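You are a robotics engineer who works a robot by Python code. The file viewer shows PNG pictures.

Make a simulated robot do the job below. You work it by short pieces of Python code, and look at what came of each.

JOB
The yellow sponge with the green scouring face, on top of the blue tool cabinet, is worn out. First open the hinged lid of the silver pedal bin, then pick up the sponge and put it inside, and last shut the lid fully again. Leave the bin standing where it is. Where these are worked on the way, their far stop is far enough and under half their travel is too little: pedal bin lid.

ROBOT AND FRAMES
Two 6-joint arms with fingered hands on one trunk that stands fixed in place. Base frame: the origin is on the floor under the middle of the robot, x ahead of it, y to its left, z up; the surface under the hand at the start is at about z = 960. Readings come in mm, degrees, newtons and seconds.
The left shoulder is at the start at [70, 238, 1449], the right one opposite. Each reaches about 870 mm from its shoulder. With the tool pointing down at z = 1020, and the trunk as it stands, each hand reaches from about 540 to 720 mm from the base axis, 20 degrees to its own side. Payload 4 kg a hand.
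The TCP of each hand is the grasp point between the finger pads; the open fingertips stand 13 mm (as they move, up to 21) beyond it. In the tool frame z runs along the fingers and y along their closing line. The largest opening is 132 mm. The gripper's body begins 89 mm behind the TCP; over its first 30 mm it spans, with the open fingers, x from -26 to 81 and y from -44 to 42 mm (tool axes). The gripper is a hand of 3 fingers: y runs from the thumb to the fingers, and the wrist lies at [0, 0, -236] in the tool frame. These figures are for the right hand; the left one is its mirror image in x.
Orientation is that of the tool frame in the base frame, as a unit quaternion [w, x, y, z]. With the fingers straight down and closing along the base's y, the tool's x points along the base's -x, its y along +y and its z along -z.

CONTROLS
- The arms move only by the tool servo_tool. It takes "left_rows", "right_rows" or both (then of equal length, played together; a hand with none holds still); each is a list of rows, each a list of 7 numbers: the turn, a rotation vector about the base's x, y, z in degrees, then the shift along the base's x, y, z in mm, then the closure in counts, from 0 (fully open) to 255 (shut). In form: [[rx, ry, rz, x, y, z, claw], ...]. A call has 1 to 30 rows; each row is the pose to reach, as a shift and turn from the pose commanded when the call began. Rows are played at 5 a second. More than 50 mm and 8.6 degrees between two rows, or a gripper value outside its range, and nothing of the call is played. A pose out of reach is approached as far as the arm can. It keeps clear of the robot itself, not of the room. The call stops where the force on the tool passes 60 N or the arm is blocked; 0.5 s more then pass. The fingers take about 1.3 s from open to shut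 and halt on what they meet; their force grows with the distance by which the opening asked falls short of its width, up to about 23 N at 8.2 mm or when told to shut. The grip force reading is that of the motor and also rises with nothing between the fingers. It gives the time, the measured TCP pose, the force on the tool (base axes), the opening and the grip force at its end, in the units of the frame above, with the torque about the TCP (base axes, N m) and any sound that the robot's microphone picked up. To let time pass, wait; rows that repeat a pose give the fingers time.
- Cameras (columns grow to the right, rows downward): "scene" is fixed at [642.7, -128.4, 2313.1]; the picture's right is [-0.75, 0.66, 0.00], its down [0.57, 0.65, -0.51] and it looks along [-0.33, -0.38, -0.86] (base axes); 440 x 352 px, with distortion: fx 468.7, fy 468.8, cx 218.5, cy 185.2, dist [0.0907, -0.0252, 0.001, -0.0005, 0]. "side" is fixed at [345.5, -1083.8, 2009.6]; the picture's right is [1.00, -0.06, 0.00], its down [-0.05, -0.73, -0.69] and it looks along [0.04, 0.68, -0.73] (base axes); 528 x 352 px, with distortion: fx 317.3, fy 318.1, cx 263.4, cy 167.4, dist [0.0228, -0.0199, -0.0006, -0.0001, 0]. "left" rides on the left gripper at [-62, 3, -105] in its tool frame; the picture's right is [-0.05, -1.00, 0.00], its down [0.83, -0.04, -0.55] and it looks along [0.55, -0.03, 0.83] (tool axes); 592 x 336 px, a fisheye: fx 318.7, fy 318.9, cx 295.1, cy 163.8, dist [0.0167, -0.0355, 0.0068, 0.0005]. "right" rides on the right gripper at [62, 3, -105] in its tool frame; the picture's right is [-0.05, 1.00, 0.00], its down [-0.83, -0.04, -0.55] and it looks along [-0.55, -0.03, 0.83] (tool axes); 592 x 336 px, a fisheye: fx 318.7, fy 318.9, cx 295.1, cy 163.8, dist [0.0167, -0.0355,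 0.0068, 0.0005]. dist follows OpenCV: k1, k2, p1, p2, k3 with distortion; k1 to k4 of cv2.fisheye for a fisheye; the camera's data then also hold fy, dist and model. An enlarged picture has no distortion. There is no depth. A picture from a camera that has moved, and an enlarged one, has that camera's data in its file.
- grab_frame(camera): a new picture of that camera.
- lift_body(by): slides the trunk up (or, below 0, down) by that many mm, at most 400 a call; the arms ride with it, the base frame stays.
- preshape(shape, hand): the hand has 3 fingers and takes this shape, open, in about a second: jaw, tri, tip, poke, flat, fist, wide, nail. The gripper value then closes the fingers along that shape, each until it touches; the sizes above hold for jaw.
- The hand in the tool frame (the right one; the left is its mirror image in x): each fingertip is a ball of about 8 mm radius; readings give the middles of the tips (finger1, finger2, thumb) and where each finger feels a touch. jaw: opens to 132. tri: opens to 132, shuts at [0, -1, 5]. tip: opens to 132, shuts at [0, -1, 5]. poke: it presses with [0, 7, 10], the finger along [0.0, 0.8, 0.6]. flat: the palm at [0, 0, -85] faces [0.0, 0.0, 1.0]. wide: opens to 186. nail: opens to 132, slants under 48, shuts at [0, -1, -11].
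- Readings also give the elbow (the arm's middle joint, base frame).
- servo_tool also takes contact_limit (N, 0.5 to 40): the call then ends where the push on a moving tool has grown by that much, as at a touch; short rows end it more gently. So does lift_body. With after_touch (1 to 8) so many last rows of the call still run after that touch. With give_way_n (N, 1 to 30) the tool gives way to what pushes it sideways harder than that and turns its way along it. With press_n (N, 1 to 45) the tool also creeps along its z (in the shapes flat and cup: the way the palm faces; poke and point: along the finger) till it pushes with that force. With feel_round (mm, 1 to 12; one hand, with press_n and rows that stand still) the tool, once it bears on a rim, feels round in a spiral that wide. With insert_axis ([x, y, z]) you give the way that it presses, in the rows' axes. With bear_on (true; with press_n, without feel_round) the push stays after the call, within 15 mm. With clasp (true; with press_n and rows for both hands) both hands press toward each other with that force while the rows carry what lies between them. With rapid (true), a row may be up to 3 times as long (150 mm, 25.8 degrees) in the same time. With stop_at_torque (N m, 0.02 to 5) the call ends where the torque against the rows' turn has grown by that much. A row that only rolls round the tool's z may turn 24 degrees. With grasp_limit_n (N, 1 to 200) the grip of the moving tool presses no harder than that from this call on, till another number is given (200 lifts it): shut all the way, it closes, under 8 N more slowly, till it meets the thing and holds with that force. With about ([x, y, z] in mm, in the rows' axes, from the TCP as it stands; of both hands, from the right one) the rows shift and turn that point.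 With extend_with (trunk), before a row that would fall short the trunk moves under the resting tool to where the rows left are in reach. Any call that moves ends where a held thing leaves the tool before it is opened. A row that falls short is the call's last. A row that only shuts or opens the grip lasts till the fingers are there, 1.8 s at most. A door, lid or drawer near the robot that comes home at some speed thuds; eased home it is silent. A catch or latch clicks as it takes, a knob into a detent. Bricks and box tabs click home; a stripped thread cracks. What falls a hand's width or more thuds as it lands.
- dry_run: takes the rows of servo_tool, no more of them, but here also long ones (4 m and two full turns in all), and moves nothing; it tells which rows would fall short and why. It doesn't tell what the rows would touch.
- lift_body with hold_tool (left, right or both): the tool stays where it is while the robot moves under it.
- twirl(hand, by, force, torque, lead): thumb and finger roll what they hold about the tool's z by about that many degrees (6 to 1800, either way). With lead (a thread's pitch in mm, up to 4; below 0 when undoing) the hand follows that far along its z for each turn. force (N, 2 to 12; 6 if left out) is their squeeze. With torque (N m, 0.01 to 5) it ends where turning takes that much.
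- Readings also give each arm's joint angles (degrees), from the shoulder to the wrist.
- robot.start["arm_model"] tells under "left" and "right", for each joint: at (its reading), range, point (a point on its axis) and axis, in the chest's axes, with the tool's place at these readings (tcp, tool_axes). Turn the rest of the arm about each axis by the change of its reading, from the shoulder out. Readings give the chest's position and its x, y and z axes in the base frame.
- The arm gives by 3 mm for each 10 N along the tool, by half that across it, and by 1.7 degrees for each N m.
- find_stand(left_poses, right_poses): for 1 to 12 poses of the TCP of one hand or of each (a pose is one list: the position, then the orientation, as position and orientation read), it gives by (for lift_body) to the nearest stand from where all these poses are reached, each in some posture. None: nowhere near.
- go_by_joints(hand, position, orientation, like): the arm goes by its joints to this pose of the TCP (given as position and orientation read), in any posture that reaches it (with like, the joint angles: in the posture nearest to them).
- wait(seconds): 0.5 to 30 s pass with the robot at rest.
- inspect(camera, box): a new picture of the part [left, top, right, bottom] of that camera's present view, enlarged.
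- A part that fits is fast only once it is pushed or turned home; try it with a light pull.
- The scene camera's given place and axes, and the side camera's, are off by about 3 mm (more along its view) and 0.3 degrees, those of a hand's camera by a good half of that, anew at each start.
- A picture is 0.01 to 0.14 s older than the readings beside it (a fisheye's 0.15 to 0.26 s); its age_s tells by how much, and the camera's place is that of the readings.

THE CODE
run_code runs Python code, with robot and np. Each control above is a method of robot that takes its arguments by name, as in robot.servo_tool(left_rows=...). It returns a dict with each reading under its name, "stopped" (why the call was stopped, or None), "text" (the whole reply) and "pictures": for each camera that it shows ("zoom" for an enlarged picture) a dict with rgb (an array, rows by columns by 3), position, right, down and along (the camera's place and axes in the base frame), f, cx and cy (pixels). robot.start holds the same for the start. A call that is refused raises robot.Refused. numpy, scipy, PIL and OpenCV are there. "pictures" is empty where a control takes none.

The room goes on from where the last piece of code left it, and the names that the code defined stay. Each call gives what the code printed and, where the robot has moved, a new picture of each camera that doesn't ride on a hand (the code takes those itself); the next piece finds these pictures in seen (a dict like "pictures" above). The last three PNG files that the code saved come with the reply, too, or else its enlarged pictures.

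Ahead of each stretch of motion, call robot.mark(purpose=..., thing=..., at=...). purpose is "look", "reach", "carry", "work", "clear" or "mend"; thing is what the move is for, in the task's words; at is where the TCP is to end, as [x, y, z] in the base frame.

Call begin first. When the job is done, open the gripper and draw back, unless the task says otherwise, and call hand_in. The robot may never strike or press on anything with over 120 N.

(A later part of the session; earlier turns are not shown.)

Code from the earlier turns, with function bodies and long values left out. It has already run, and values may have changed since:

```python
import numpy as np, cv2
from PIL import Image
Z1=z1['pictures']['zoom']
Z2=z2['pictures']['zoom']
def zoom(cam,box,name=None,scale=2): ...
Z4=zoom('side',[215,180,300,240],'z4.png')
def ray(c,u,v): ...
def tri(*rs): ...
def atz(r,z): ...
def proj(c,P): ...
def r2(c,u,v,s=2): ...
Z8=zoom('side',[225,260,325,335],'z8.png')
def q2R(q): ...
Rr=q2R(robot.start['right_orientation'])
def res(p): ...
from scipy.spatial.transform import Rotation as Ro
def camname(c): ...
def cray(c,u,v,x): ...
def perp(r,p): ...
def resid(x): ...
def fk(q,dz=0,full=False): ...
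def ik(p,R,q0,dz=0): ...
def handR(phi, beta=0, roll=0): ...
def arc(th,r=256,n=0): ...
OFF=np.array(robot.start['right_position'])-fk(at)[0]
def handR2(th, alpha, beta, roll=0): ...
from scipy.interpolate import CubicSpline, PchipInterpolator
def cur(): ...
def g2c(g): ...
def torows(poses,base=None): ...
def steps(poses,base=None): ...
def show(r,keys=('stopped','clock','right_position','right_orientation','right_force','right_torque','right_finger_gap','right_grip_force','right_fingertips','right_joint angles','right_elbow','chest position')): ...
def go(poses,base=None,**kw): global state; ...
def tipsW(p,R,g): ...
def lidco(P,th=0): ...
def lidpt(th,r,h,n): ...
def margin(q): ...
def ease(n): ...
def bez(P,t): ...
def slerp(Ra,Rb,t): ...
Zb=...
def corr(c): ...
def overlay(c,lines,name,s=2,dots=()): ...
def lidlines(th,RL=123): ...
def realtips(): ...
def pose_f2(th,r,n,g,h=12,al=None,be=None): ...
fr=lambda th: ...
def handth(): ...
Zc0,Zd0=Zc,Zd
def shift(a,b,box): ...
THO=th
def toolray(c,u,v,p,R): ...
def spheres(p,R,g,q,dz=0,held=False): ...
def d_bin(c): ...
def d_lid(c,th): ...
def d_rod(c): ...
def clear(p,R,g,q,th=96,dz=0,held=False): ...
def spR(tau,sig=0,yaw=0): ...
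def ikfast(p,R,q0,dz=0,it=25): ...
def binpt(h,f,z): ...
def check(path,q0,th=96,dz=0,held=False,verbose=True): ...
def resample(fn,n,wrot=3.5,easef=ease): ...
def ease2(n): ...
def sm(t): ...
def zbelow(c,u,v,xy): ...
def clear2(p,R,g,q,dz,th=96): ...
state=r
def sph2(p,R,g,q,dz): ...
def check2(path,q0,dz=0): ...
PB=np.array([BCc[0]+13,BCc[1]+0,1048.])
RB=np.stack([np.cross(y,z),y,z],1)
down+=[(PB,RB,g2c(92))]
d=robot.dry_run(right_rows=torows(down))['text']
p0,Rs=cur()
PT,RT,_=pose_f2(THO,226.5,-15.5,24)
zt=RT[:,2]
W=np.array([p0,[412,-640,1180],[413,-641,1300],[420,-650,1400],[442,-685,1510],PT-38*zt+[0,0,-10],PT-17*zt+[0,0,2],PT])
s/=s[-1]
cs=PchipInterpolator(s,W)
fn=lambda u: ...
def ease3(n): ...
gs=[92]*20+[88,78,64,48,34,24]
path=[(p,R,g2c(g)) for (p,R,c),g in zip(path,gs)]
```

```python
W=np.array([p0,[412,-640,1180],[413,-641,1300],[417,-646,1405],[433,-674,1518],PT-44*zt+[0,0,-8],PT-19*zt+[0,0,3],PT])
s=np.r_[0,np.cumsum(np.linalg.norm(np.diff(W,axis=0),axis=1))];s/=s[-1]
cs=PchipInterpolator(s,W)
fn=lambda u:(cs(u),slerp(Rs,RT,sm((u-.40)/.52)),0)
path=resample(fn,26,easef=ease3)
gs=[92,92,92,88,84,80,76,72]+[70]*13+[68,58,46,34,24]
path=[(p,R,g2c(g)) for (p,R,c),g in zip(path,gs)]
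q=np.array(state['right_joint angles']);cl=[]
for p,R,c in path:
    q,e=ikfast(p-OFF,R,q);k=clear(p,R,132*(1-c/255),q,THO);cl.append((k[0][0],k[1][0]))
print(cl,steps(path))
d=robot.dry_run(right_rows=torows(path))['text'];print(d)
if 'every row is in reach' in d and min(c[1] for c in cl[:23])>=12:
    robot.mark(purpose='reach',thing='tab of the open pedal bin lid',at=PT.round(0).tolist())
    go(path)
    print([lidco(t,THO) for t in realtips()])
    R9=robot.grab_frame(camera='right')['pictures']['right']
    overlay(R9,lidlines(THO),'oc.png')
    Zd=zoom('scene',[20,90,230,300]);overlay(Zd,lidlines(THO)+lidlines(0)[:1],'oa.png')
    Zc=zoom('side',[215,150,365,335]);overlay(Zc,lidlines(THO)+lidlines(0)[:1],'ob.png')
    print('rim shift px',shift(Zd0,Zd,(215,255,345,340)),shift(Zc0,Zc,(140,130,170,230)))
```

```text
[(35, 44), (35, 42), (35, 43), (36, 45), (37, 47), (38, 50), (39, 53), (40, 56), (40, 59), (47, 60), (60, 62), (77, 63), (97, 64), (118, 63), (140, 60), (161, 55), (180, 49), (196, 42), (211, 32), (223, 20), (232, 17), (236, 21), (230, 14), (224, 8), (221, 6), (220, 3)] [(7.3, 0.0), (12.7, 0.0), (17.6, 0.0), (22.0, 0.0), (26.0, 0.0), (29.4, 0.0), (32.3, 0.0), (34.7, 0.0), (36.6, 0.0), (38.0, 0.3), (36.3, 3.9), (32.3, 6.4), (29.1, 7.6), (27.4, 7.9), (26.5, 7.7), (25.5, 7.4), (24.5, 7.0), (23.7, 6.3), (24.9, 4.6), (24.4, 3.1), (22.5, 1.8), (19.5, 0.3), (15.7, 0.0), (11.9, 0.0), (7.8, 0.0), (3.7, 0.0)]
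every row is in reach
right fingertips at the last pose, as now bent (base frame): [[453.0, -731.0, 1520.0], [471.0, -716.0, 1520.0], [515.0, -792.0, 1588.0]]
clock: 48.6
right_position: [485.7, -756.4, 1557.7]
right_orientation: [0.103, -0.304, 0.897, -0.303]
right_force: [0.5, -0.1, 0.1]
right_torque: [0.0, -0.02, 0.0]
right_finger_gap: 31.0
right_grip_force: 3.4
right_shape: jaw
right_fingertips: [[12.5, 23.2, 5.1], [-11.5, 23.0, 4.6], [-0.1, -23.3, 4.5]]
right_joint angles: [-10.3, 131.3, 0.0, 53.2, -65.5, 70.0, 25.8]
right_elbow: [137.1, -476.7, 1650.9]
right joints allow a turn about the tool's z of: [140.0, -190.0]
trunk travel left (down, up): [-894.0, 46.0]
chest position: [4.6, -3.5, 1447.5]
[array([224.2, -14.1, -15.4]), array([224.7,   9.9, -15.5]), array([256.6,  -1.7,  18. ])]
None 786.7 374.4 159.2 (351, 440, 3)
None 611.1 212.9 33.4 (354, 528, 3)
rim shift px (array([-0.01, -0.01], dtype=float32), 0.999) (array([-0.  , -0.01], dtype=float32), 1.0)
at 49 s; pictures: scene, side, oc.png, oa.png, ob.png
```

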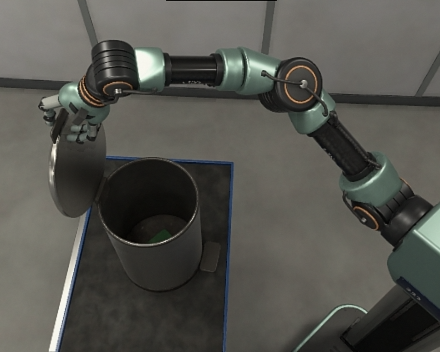

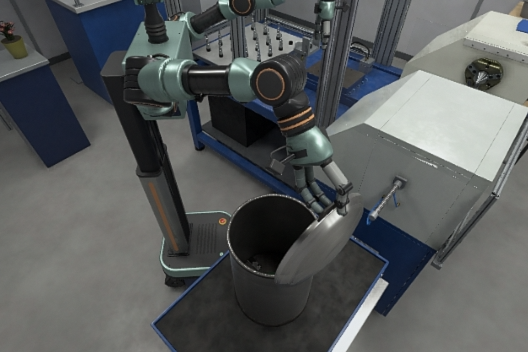

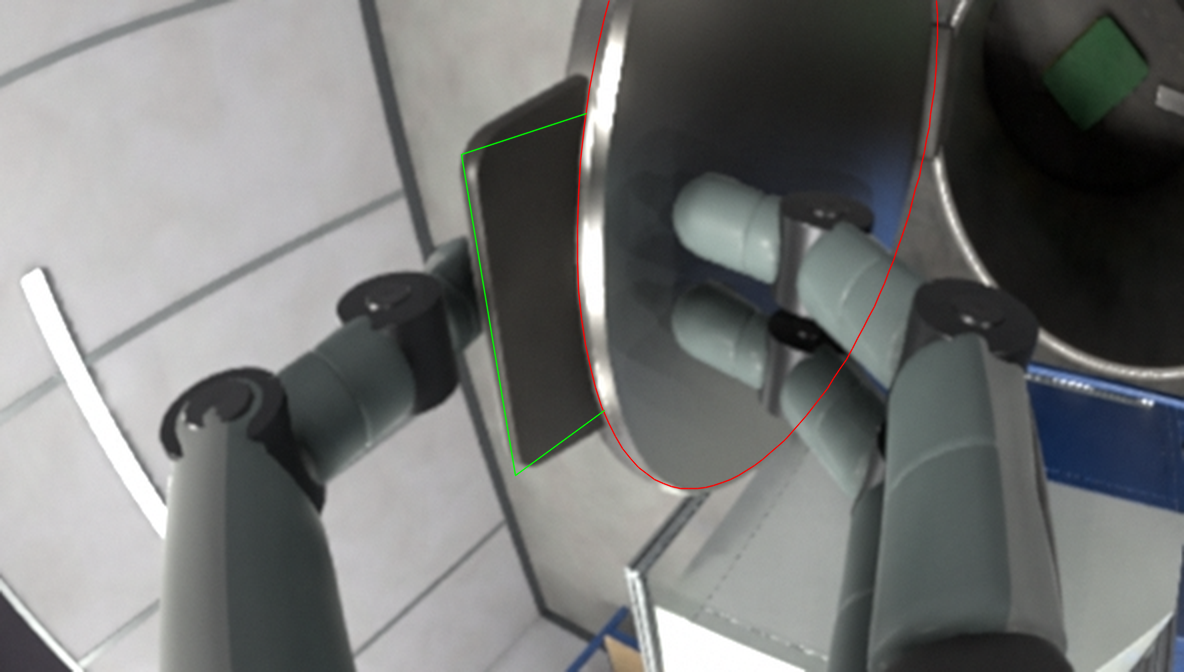

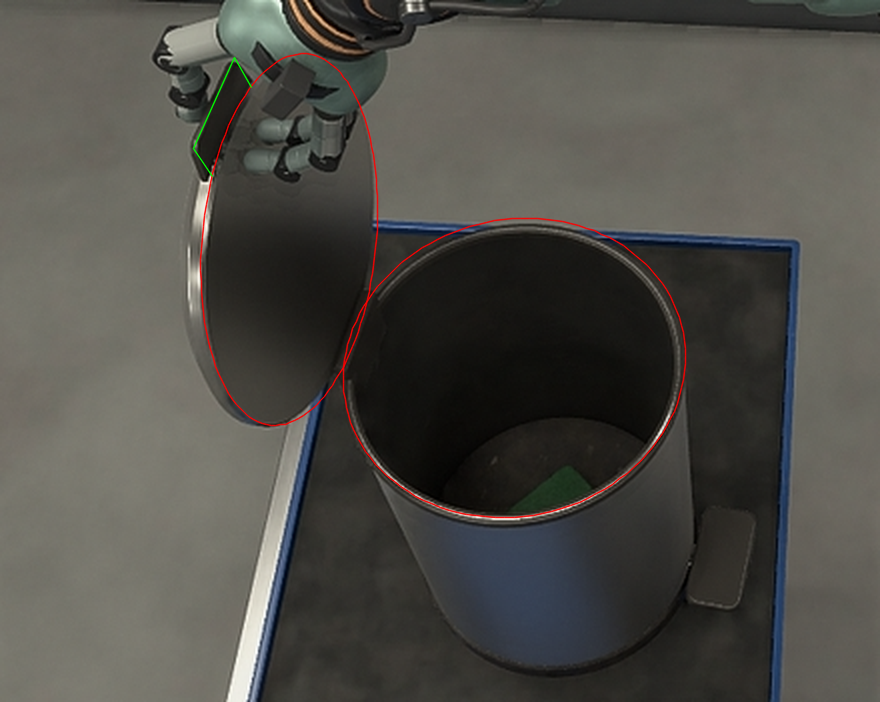

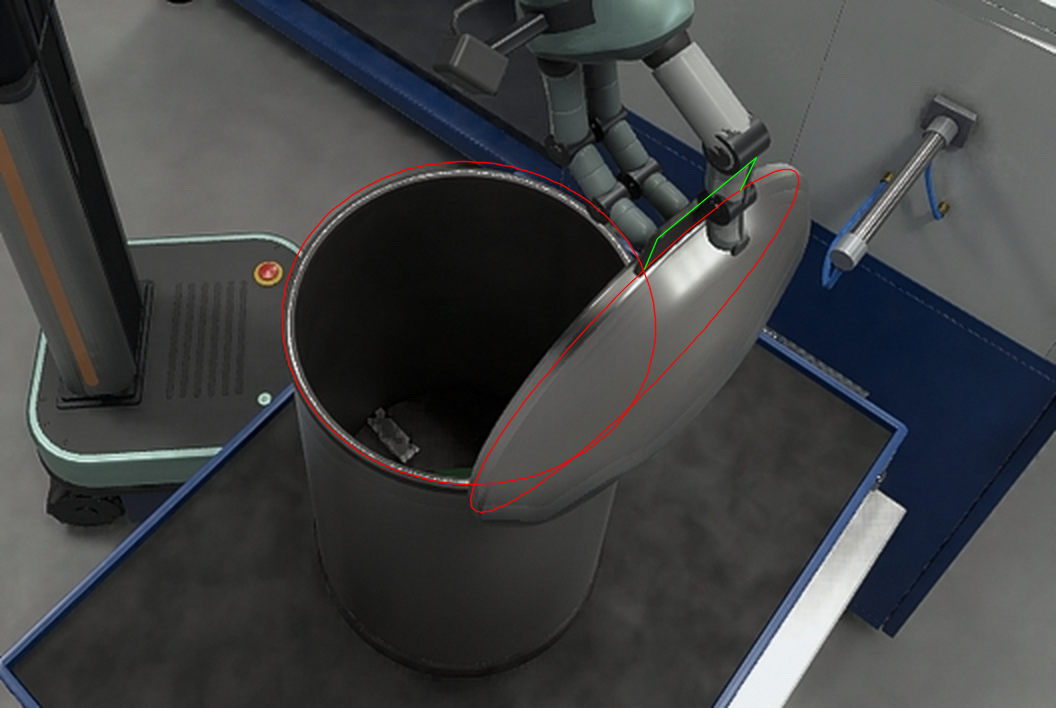

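```python
frc=PchipInterpolator([0,8,20,30,45,60,75,90,97],[256,255.5,251,248,243,239,235,229.5,226])
path=[]
for t in ease2(24):
    th=THO+(8-THO)*t
    path.append(pose_f2(th,frc(th),np.interp(th,[8,85,96],[-12,-13,-15.5]),24))
print(steps(path))
print([lidco(tipsW(p,R,24)[2],THO+(8-THO)*t)[0] for (p,R,c),t in zip(path,ease2(24))])
d=robot.dry_run(right_rows=torows(path))['text'];print(d)
if 'every row is in reach' in d:
    robot.mark(purpose='work',thing='pedal bin lid: shut it',at=pose_f2(0,256,-20,24)[0].round(0).tolist())
    go(path)
    print([lidco(t,8) for t in realtips()])
    R9=robot.grab_frame(camera='right')['pictures']['right']
    overlay(R9,lidlines(8),'oc.png')
    Zd=zoom('scene',[80,140,250,300]);overlay(Zd,lidlines(8),'oa.png')
```

```text
[(6.5, 0.3), (6.6, 0.0), (9.0, 0.2), (11.3, 0.6), (13.4, 1.4), (16.0, 2.2), (17.7, 2.8), (19.1, 3.3), (20.4, 4.5), (21.3, 5.0), (21.8, 5.0), (22.2, 5.2), (22.3, 5.1), (22.2, 4.7), (21.8, 4.6), (21.1, 4.2), (20.1, 3.7), (18.9, 3.4), (17.3, 3.1), (15.5, 2.9), (13.4, 2.5), (10.9, 1.8), (8.1, 1.3), (5.0, 0.8)]
[np.float64(255.9), np.float64(255.9), np.float64(255.9), np.float64(255.8), np.float64(256.0), np.float64(256.2), np.float64(256.5), np.float64(256.6), np.float64(256.9), np.float64(257.1), np.float64(257.0), np.float64(256.7), np.float64(256.3), np.float64(256.1), np.float64(256.2), np.float64(256.2), np.float64(255.9), np.float64(255.4), np.float64(255.1), np.float64(254.9), np.float64(254.8), np.float64(254.9), np.float64(254.8), np.float64(254.7)]
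every row is in reach
right fingertips at the last pose, as now bent (base frame): [[303.0, -522.0, 1338.0], [327.0, -525.0, 1336.0], [316.0, -543.0, 1378.0]]
clock: 54.6
right_position: [315.3, -529.7, 1359.0]
right_orientation: [-0.088, 0.041, 0.848, -0.521]
right_force: [-0.5, 0.4, -1.5]
right_torque: [0.0, -0.01, 0.01]
right_finger_gap: 25.1
right_grip_force: 0.0
right_shape: jaw
right_fingertips: [[11.6, 19.8, 5.1], [-11.7, 20.0, 4.8], [-0.4, -21.4, 5.2]]
right_touch: [-, [-12.0, 12.9, 2.6], -]
right_joint angles: [-13.7, 135.5, 0.0, 134.8, -98.4, 104.5, 145.5]
right_elbow: [151.6, -461.4, 1663.6]
right joints allow a turn about the tool's z of: [20.0, -310.0]
trunk travel left (down, up): [-894.0, 46.0]
chest position: [4.2, -2.3, 1448.2]
[array([273.4,  -4.1, -12.8]), array([256.5,  12. , -13. ]), array([254.4,  -6.7,  25.6])]
None 1032.2 336.4 99.5 (351, 440, 3)
at 55 s; pictures: scene, side, oc.png, oa.png
```

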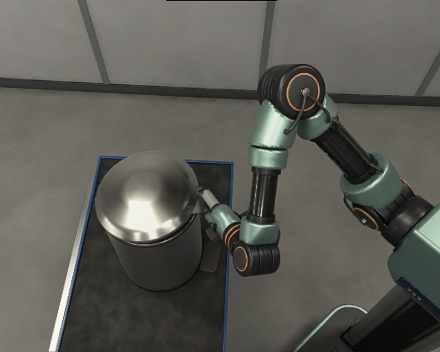

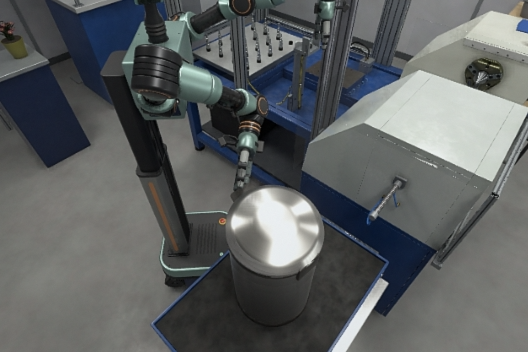

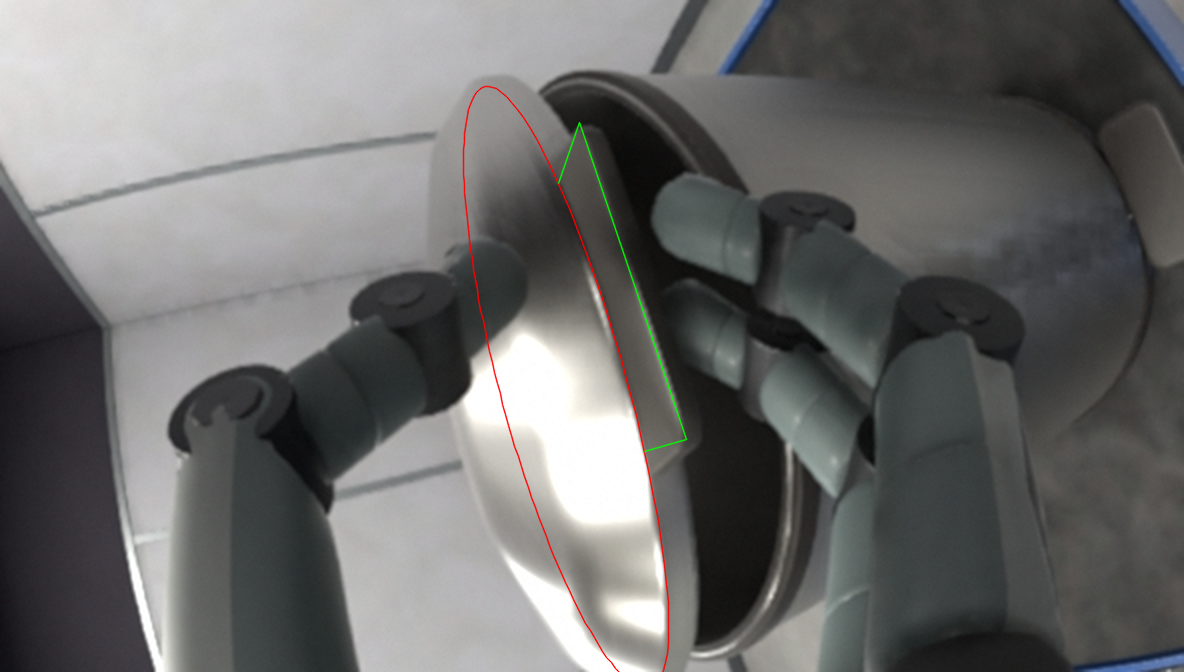

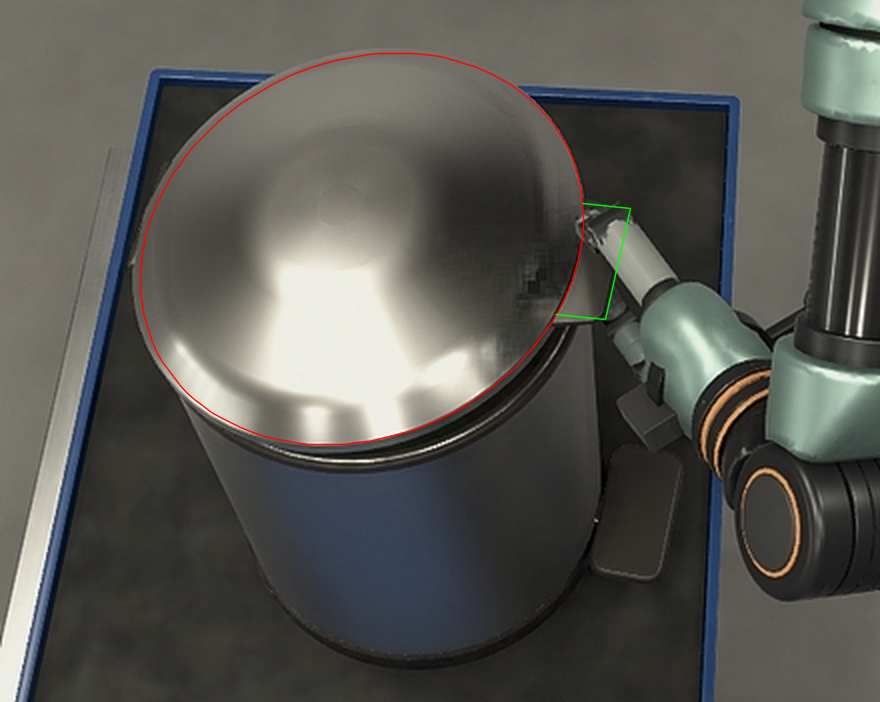

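```python
path=[pose_f2(6.3,256,-12.5,24),pose_f2(4.2,256,-12,24),pose_f2(2.3,256,-12,24),pose_f2(1,256,-12,24),pose_f2(0,256,-12,24),pose_f2(0,256.5,-15.5,24),pose_f2(0,259,-19,24),pose_f2(0,267,-20,26),pose_f2(0,277,-20,30),pose_f2(0,284,-20.4,34)]
print(steps(path))
d=robot.dry_run(right_rows=torows(path))['text'];print(d)
if 'every row is in reach' in d:
    go(path,contact_limit=5)
    print([lidco(t,0) for t in realtips()])
    R9=robot.grab_frame(camera='right')['pictures']['right']
    Image.fromarray(R9['rgb']).resize((1184,672),Image.LANCZOS).save('r1.png')
    Zk=zoom('right',[200,40,400,240]);overlay(Zk,lidlines(0),'oc.png')
    Zl=robot.inspect(camera='scene',box=[170,170,250,250])['pictures']['zoom']
    Zm=robot.inspect(camera='side',box=[215,180,300,240])['pictures']['zoom']
    Zn=robot.inspect(camera='side',box=[225,260,325,335])['pictures']['zoom']
    print('tab, scene',shift(Zb,Zl,(100,170,205,260)),'tab, side',shift(Z4,Zm,(90,110,160,190)),'base',shift(Z8,Zn,(120,250,400,330)))
    Image.fromarray(np.hstack([Zb['rgb'],Zl['rgb']])).resize((1760,702),Image.LANCZOS).save('cmp.png')
```

```text
[(6.9, 1.5), (9.2, 1.6), (8.8, 1.5), (6.0, 1.1), (4.6, 0.8), (3.5, 0.0), (4.3, 0.0), (7.7, 0.0), (9.6, 0.0), (6.6, 0.0)]
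every row is in reach
right fingertips at the last pose, as now bent (base frame): [[286.0, -502.0, 1300.0], [309.0, -507.0, 1301.0], [294.0, -521.0, 1338.0]]
clock: 58.1
right_position: [295.9, -507.6, 1321.3]
right_orientation: [-0.045, 0.074, 0.841, -0.533]
right_force: [0.7, 0.0, 0.6]
right_torque: [0.01, 0.03, -0.04]
right_finger_gap: 35.0
right_grip_force: 0.1
right_shape: jaw
right_fingertips: [[11.9, 25.1, 5.1], [-12.1, 25.0, 5.0], [-0.1, -26.1, 4.1]]
right_joint angles: [-21.5, 140.6, 0.0, 141.4, -98.3, 99.2, 164.5]
right_elbow: [190.9, -440.6, 1670.9]
right joints allow a turn about the tool's z of: [0.0, -330.0]
trunk travel left (down, up): [-894.0, 46.0]
chest position: [4.1, -2.7, 1448.2]
heard: thud
[array([301.8,  -3.1, -18.6]), array([284.1,  13.1, -18.4]), array([279. , -10.6,  28.1])]
None 865.5 280.1 370.2 (592, 592, 3)
tab, scene (array([-0.21,  0.21], dtype=float32), 0.993) tab, side (array([-0.22,  0.25], dtype=float32), 0.935) base (array([0.02, 0.01], dtype=float32), 0.998)
at 58 s; pictures: scene, side, r1.png, oc.png, cmp.png
```

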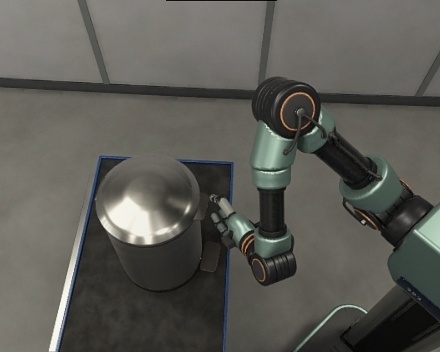

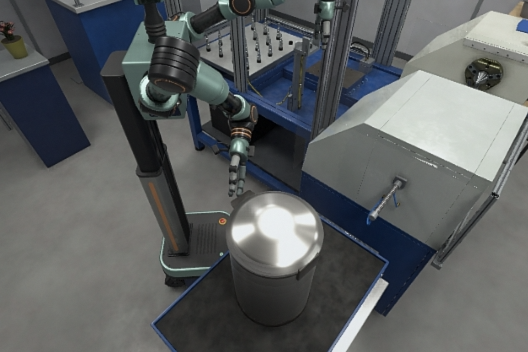

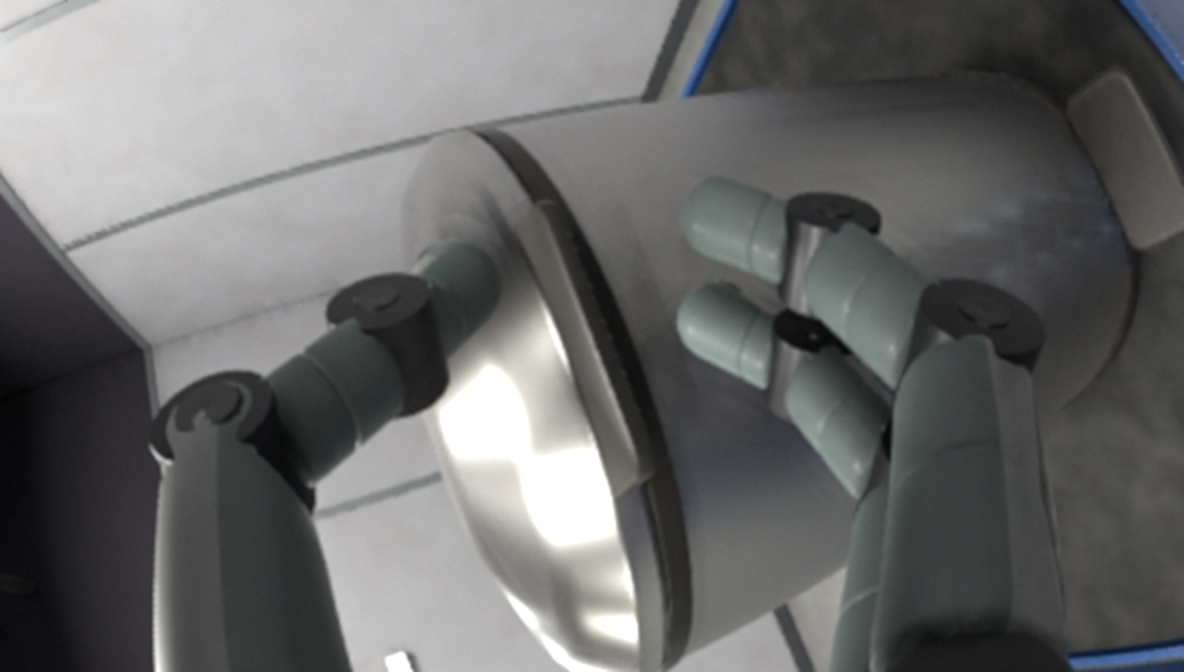

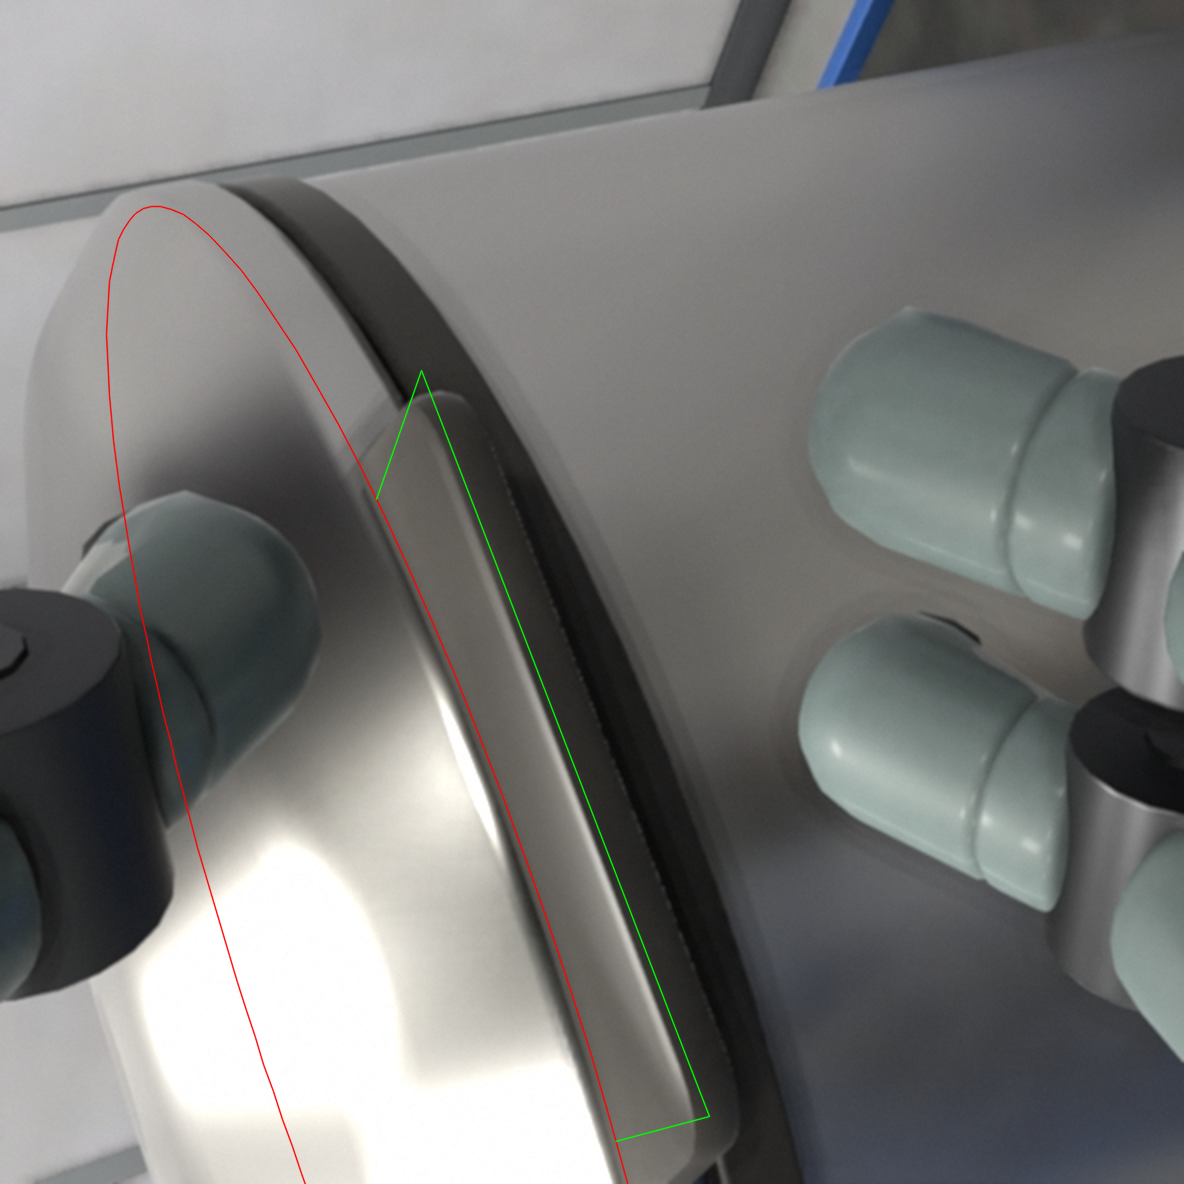

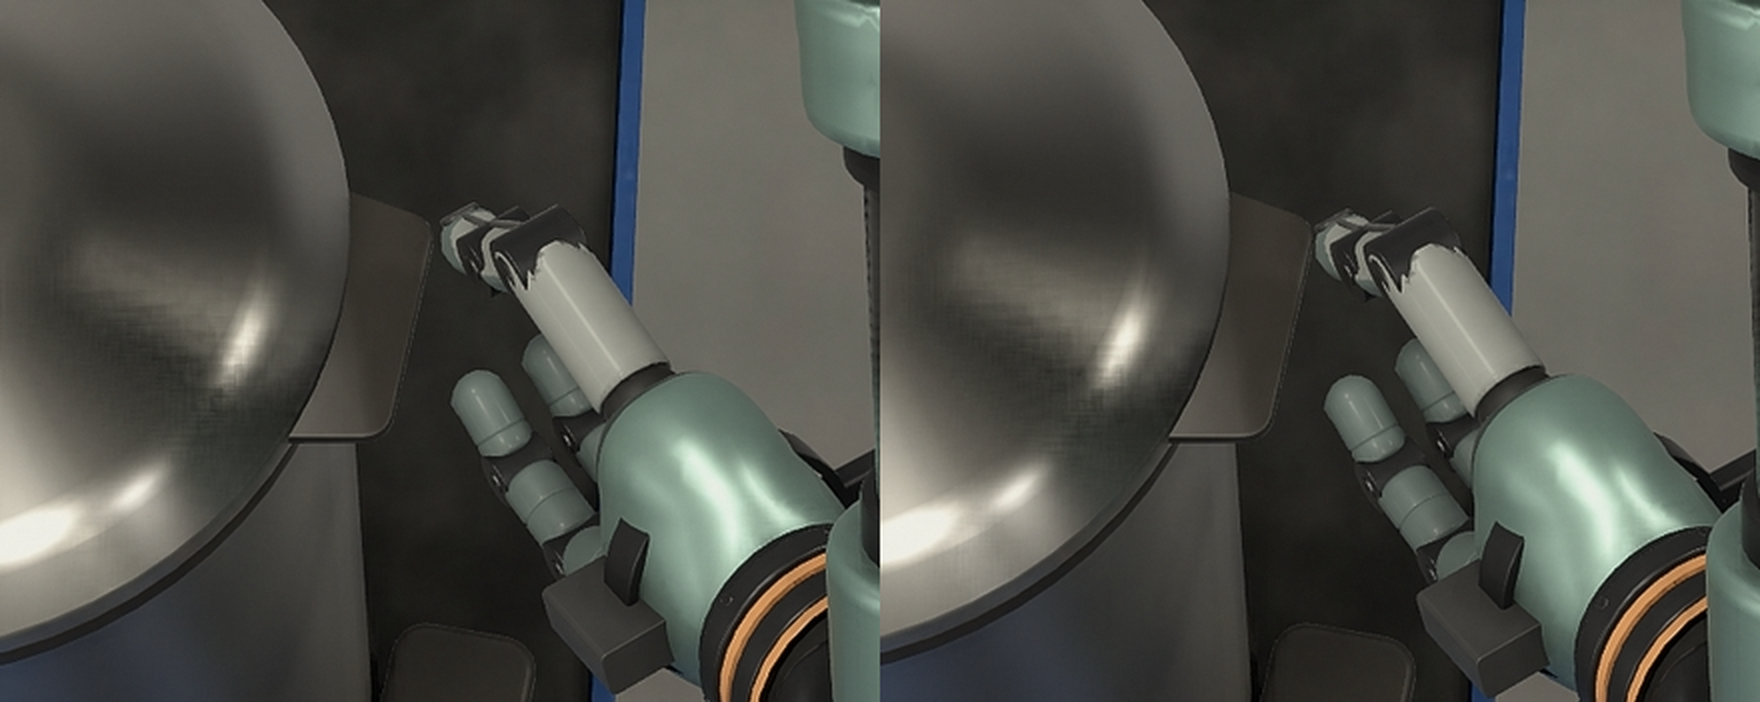

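```python
p0,Rs=cur()
best=None
for tgt in ([290,-505,1465],[300,-500,1465],[275,-515,1465],[310,-495,1470]):
  for fr_ in (0,.2,.35,.5):
    for yw in (0,10,20):
        Re=Ro.from_euler('z',-yw,degrees=True).as_matrix()@slerp(Rs,Rr,fr_)
        pp=[(p0+(np.array(tgt)-p0)*t,slerp(Rs,Re,t),g2c(min(132,35+16*(i+1)))) for i,t in enumerate(ease2(8))]
        q=np.array(state['right_joint angles']);m=99;cl=[]
        for p,R,c in pp:
            q,e=ikfast(p-OFF,R,q);m=min(m,margin(q)-e);cl.append(clear(p,R,132*(1-c/255),q,0)[1][0])
        sc=min(m,3)*10-np.degrees(Ro.from_matrix(Re@Rs.T).magnitude())*.3+min(cl[-1],80)*.2
        if min(cl)>=8 and (best is None or sc>best[0]): best=(sc,tgt,fr_,yw,m,cl,pp)
print(best[:6])
pp=best[6];print(steps(pp))
d=robot.dry_run(right_rows=torows(pp))['text'];print(d)
if 'every row is in reach' in d:
    robot.mark(purpose='clear',thing='shut pedal bin',at=list(best[1]))
    go(pp)
    Zl=robot.inspect(camera='scene',box=[80,140,250,300])['pictures']['zoom']
    Zm=robot.inspect(camera='side',box=[205,175,365,335])['pictures']['zoom']
    Image.fromarray(np.hstack([Z1['rgb'],Zl['rgb']])).save('cmp.png');Image.fromarray(np.hstack([Z2['rgb'],Zm['rgb']])).save('cmp2.png')
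    print(shift(Z1,Zl,(90,200,350,340)),shift(Z2,Zm,(130,200,330,345)))
```

```text
(np.float64(36.5004369311332), [300, -500, 1465], 0.35, 20, np.float64(2.8950357529358186), [18, 18, 22, 35, 53, 71, 88, 97])
[(8.5, 1.7), (16.6, 3.3), (22.0, 4.3), (24.7, 4.8), (24.7, 4.8), (22.0, 4.3), (16.6, 3.3), (8.5, 1.7)]
every row is in reach
right fingertips at the last pose, as now bent (base frame): [[296.0, -482.0, 1444.0], [318.0, -492.0, 1444.0], [291.0, -520.0, 1479.0]]
clock: 60.5
right_position: [300.8, -500.0, 1462.9]
right_orientation: [-0.091, 0.21, 0.908, -0.35]
right_force: [-0.3, 0.1, -0.3]
right_torque: [0.01, -0.05, 0.01]
right_finger_gap: 131.9
right_grip_force: 0.0
right_shape: jaw
right_fingertips: [[11.7, 73.9, 4.1], [-11.4, 74.2, 4.9], [-0.2, -75.4, 5.1]]
right_joint angles: [6.7, 142.2, 0.0, 118.6, -68.6, 105.0, 134.0]
right_elbow: [72.3, -434.7, 1702.7]
right joints allow a turn about the tool's z of: [30.0, -300.0]
trunk travel left (down, up): [-894.0, 46.0]
chest position: [3.9, -2.5, 1448.2]
(array([-0.  , -0.01], dtype=float32), 1.0) (array([-0.02, -0.02], dtype=float32), 0.999)
at 61 s; pictures: scene, side, cmp.png, cmp2.png
```

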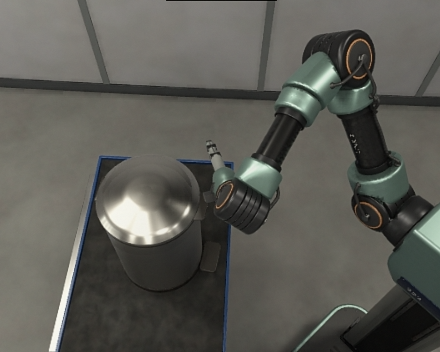

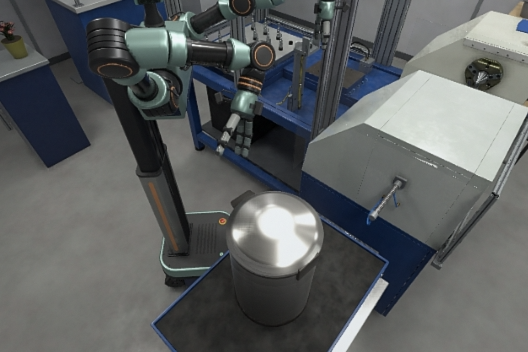

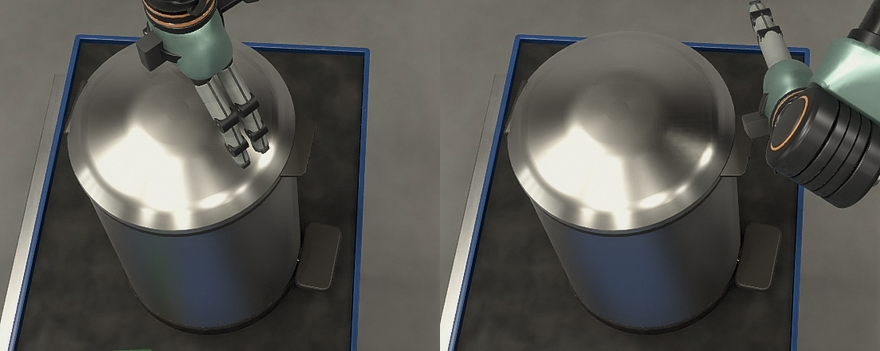

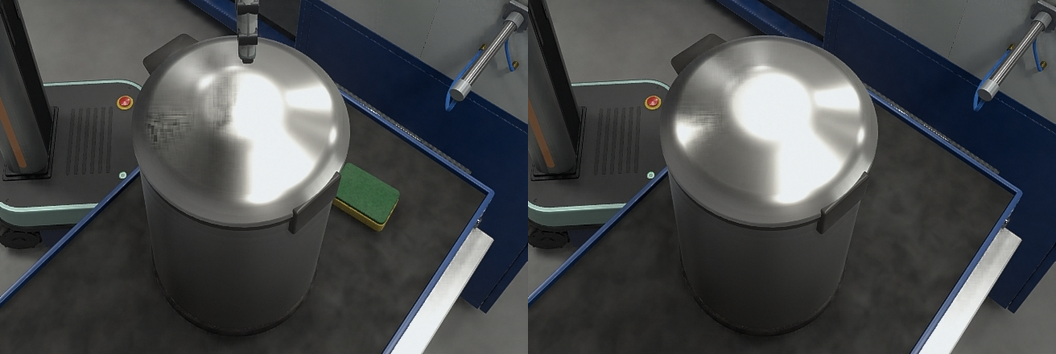

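Request:
hand_in()

```text
Handed in.
```

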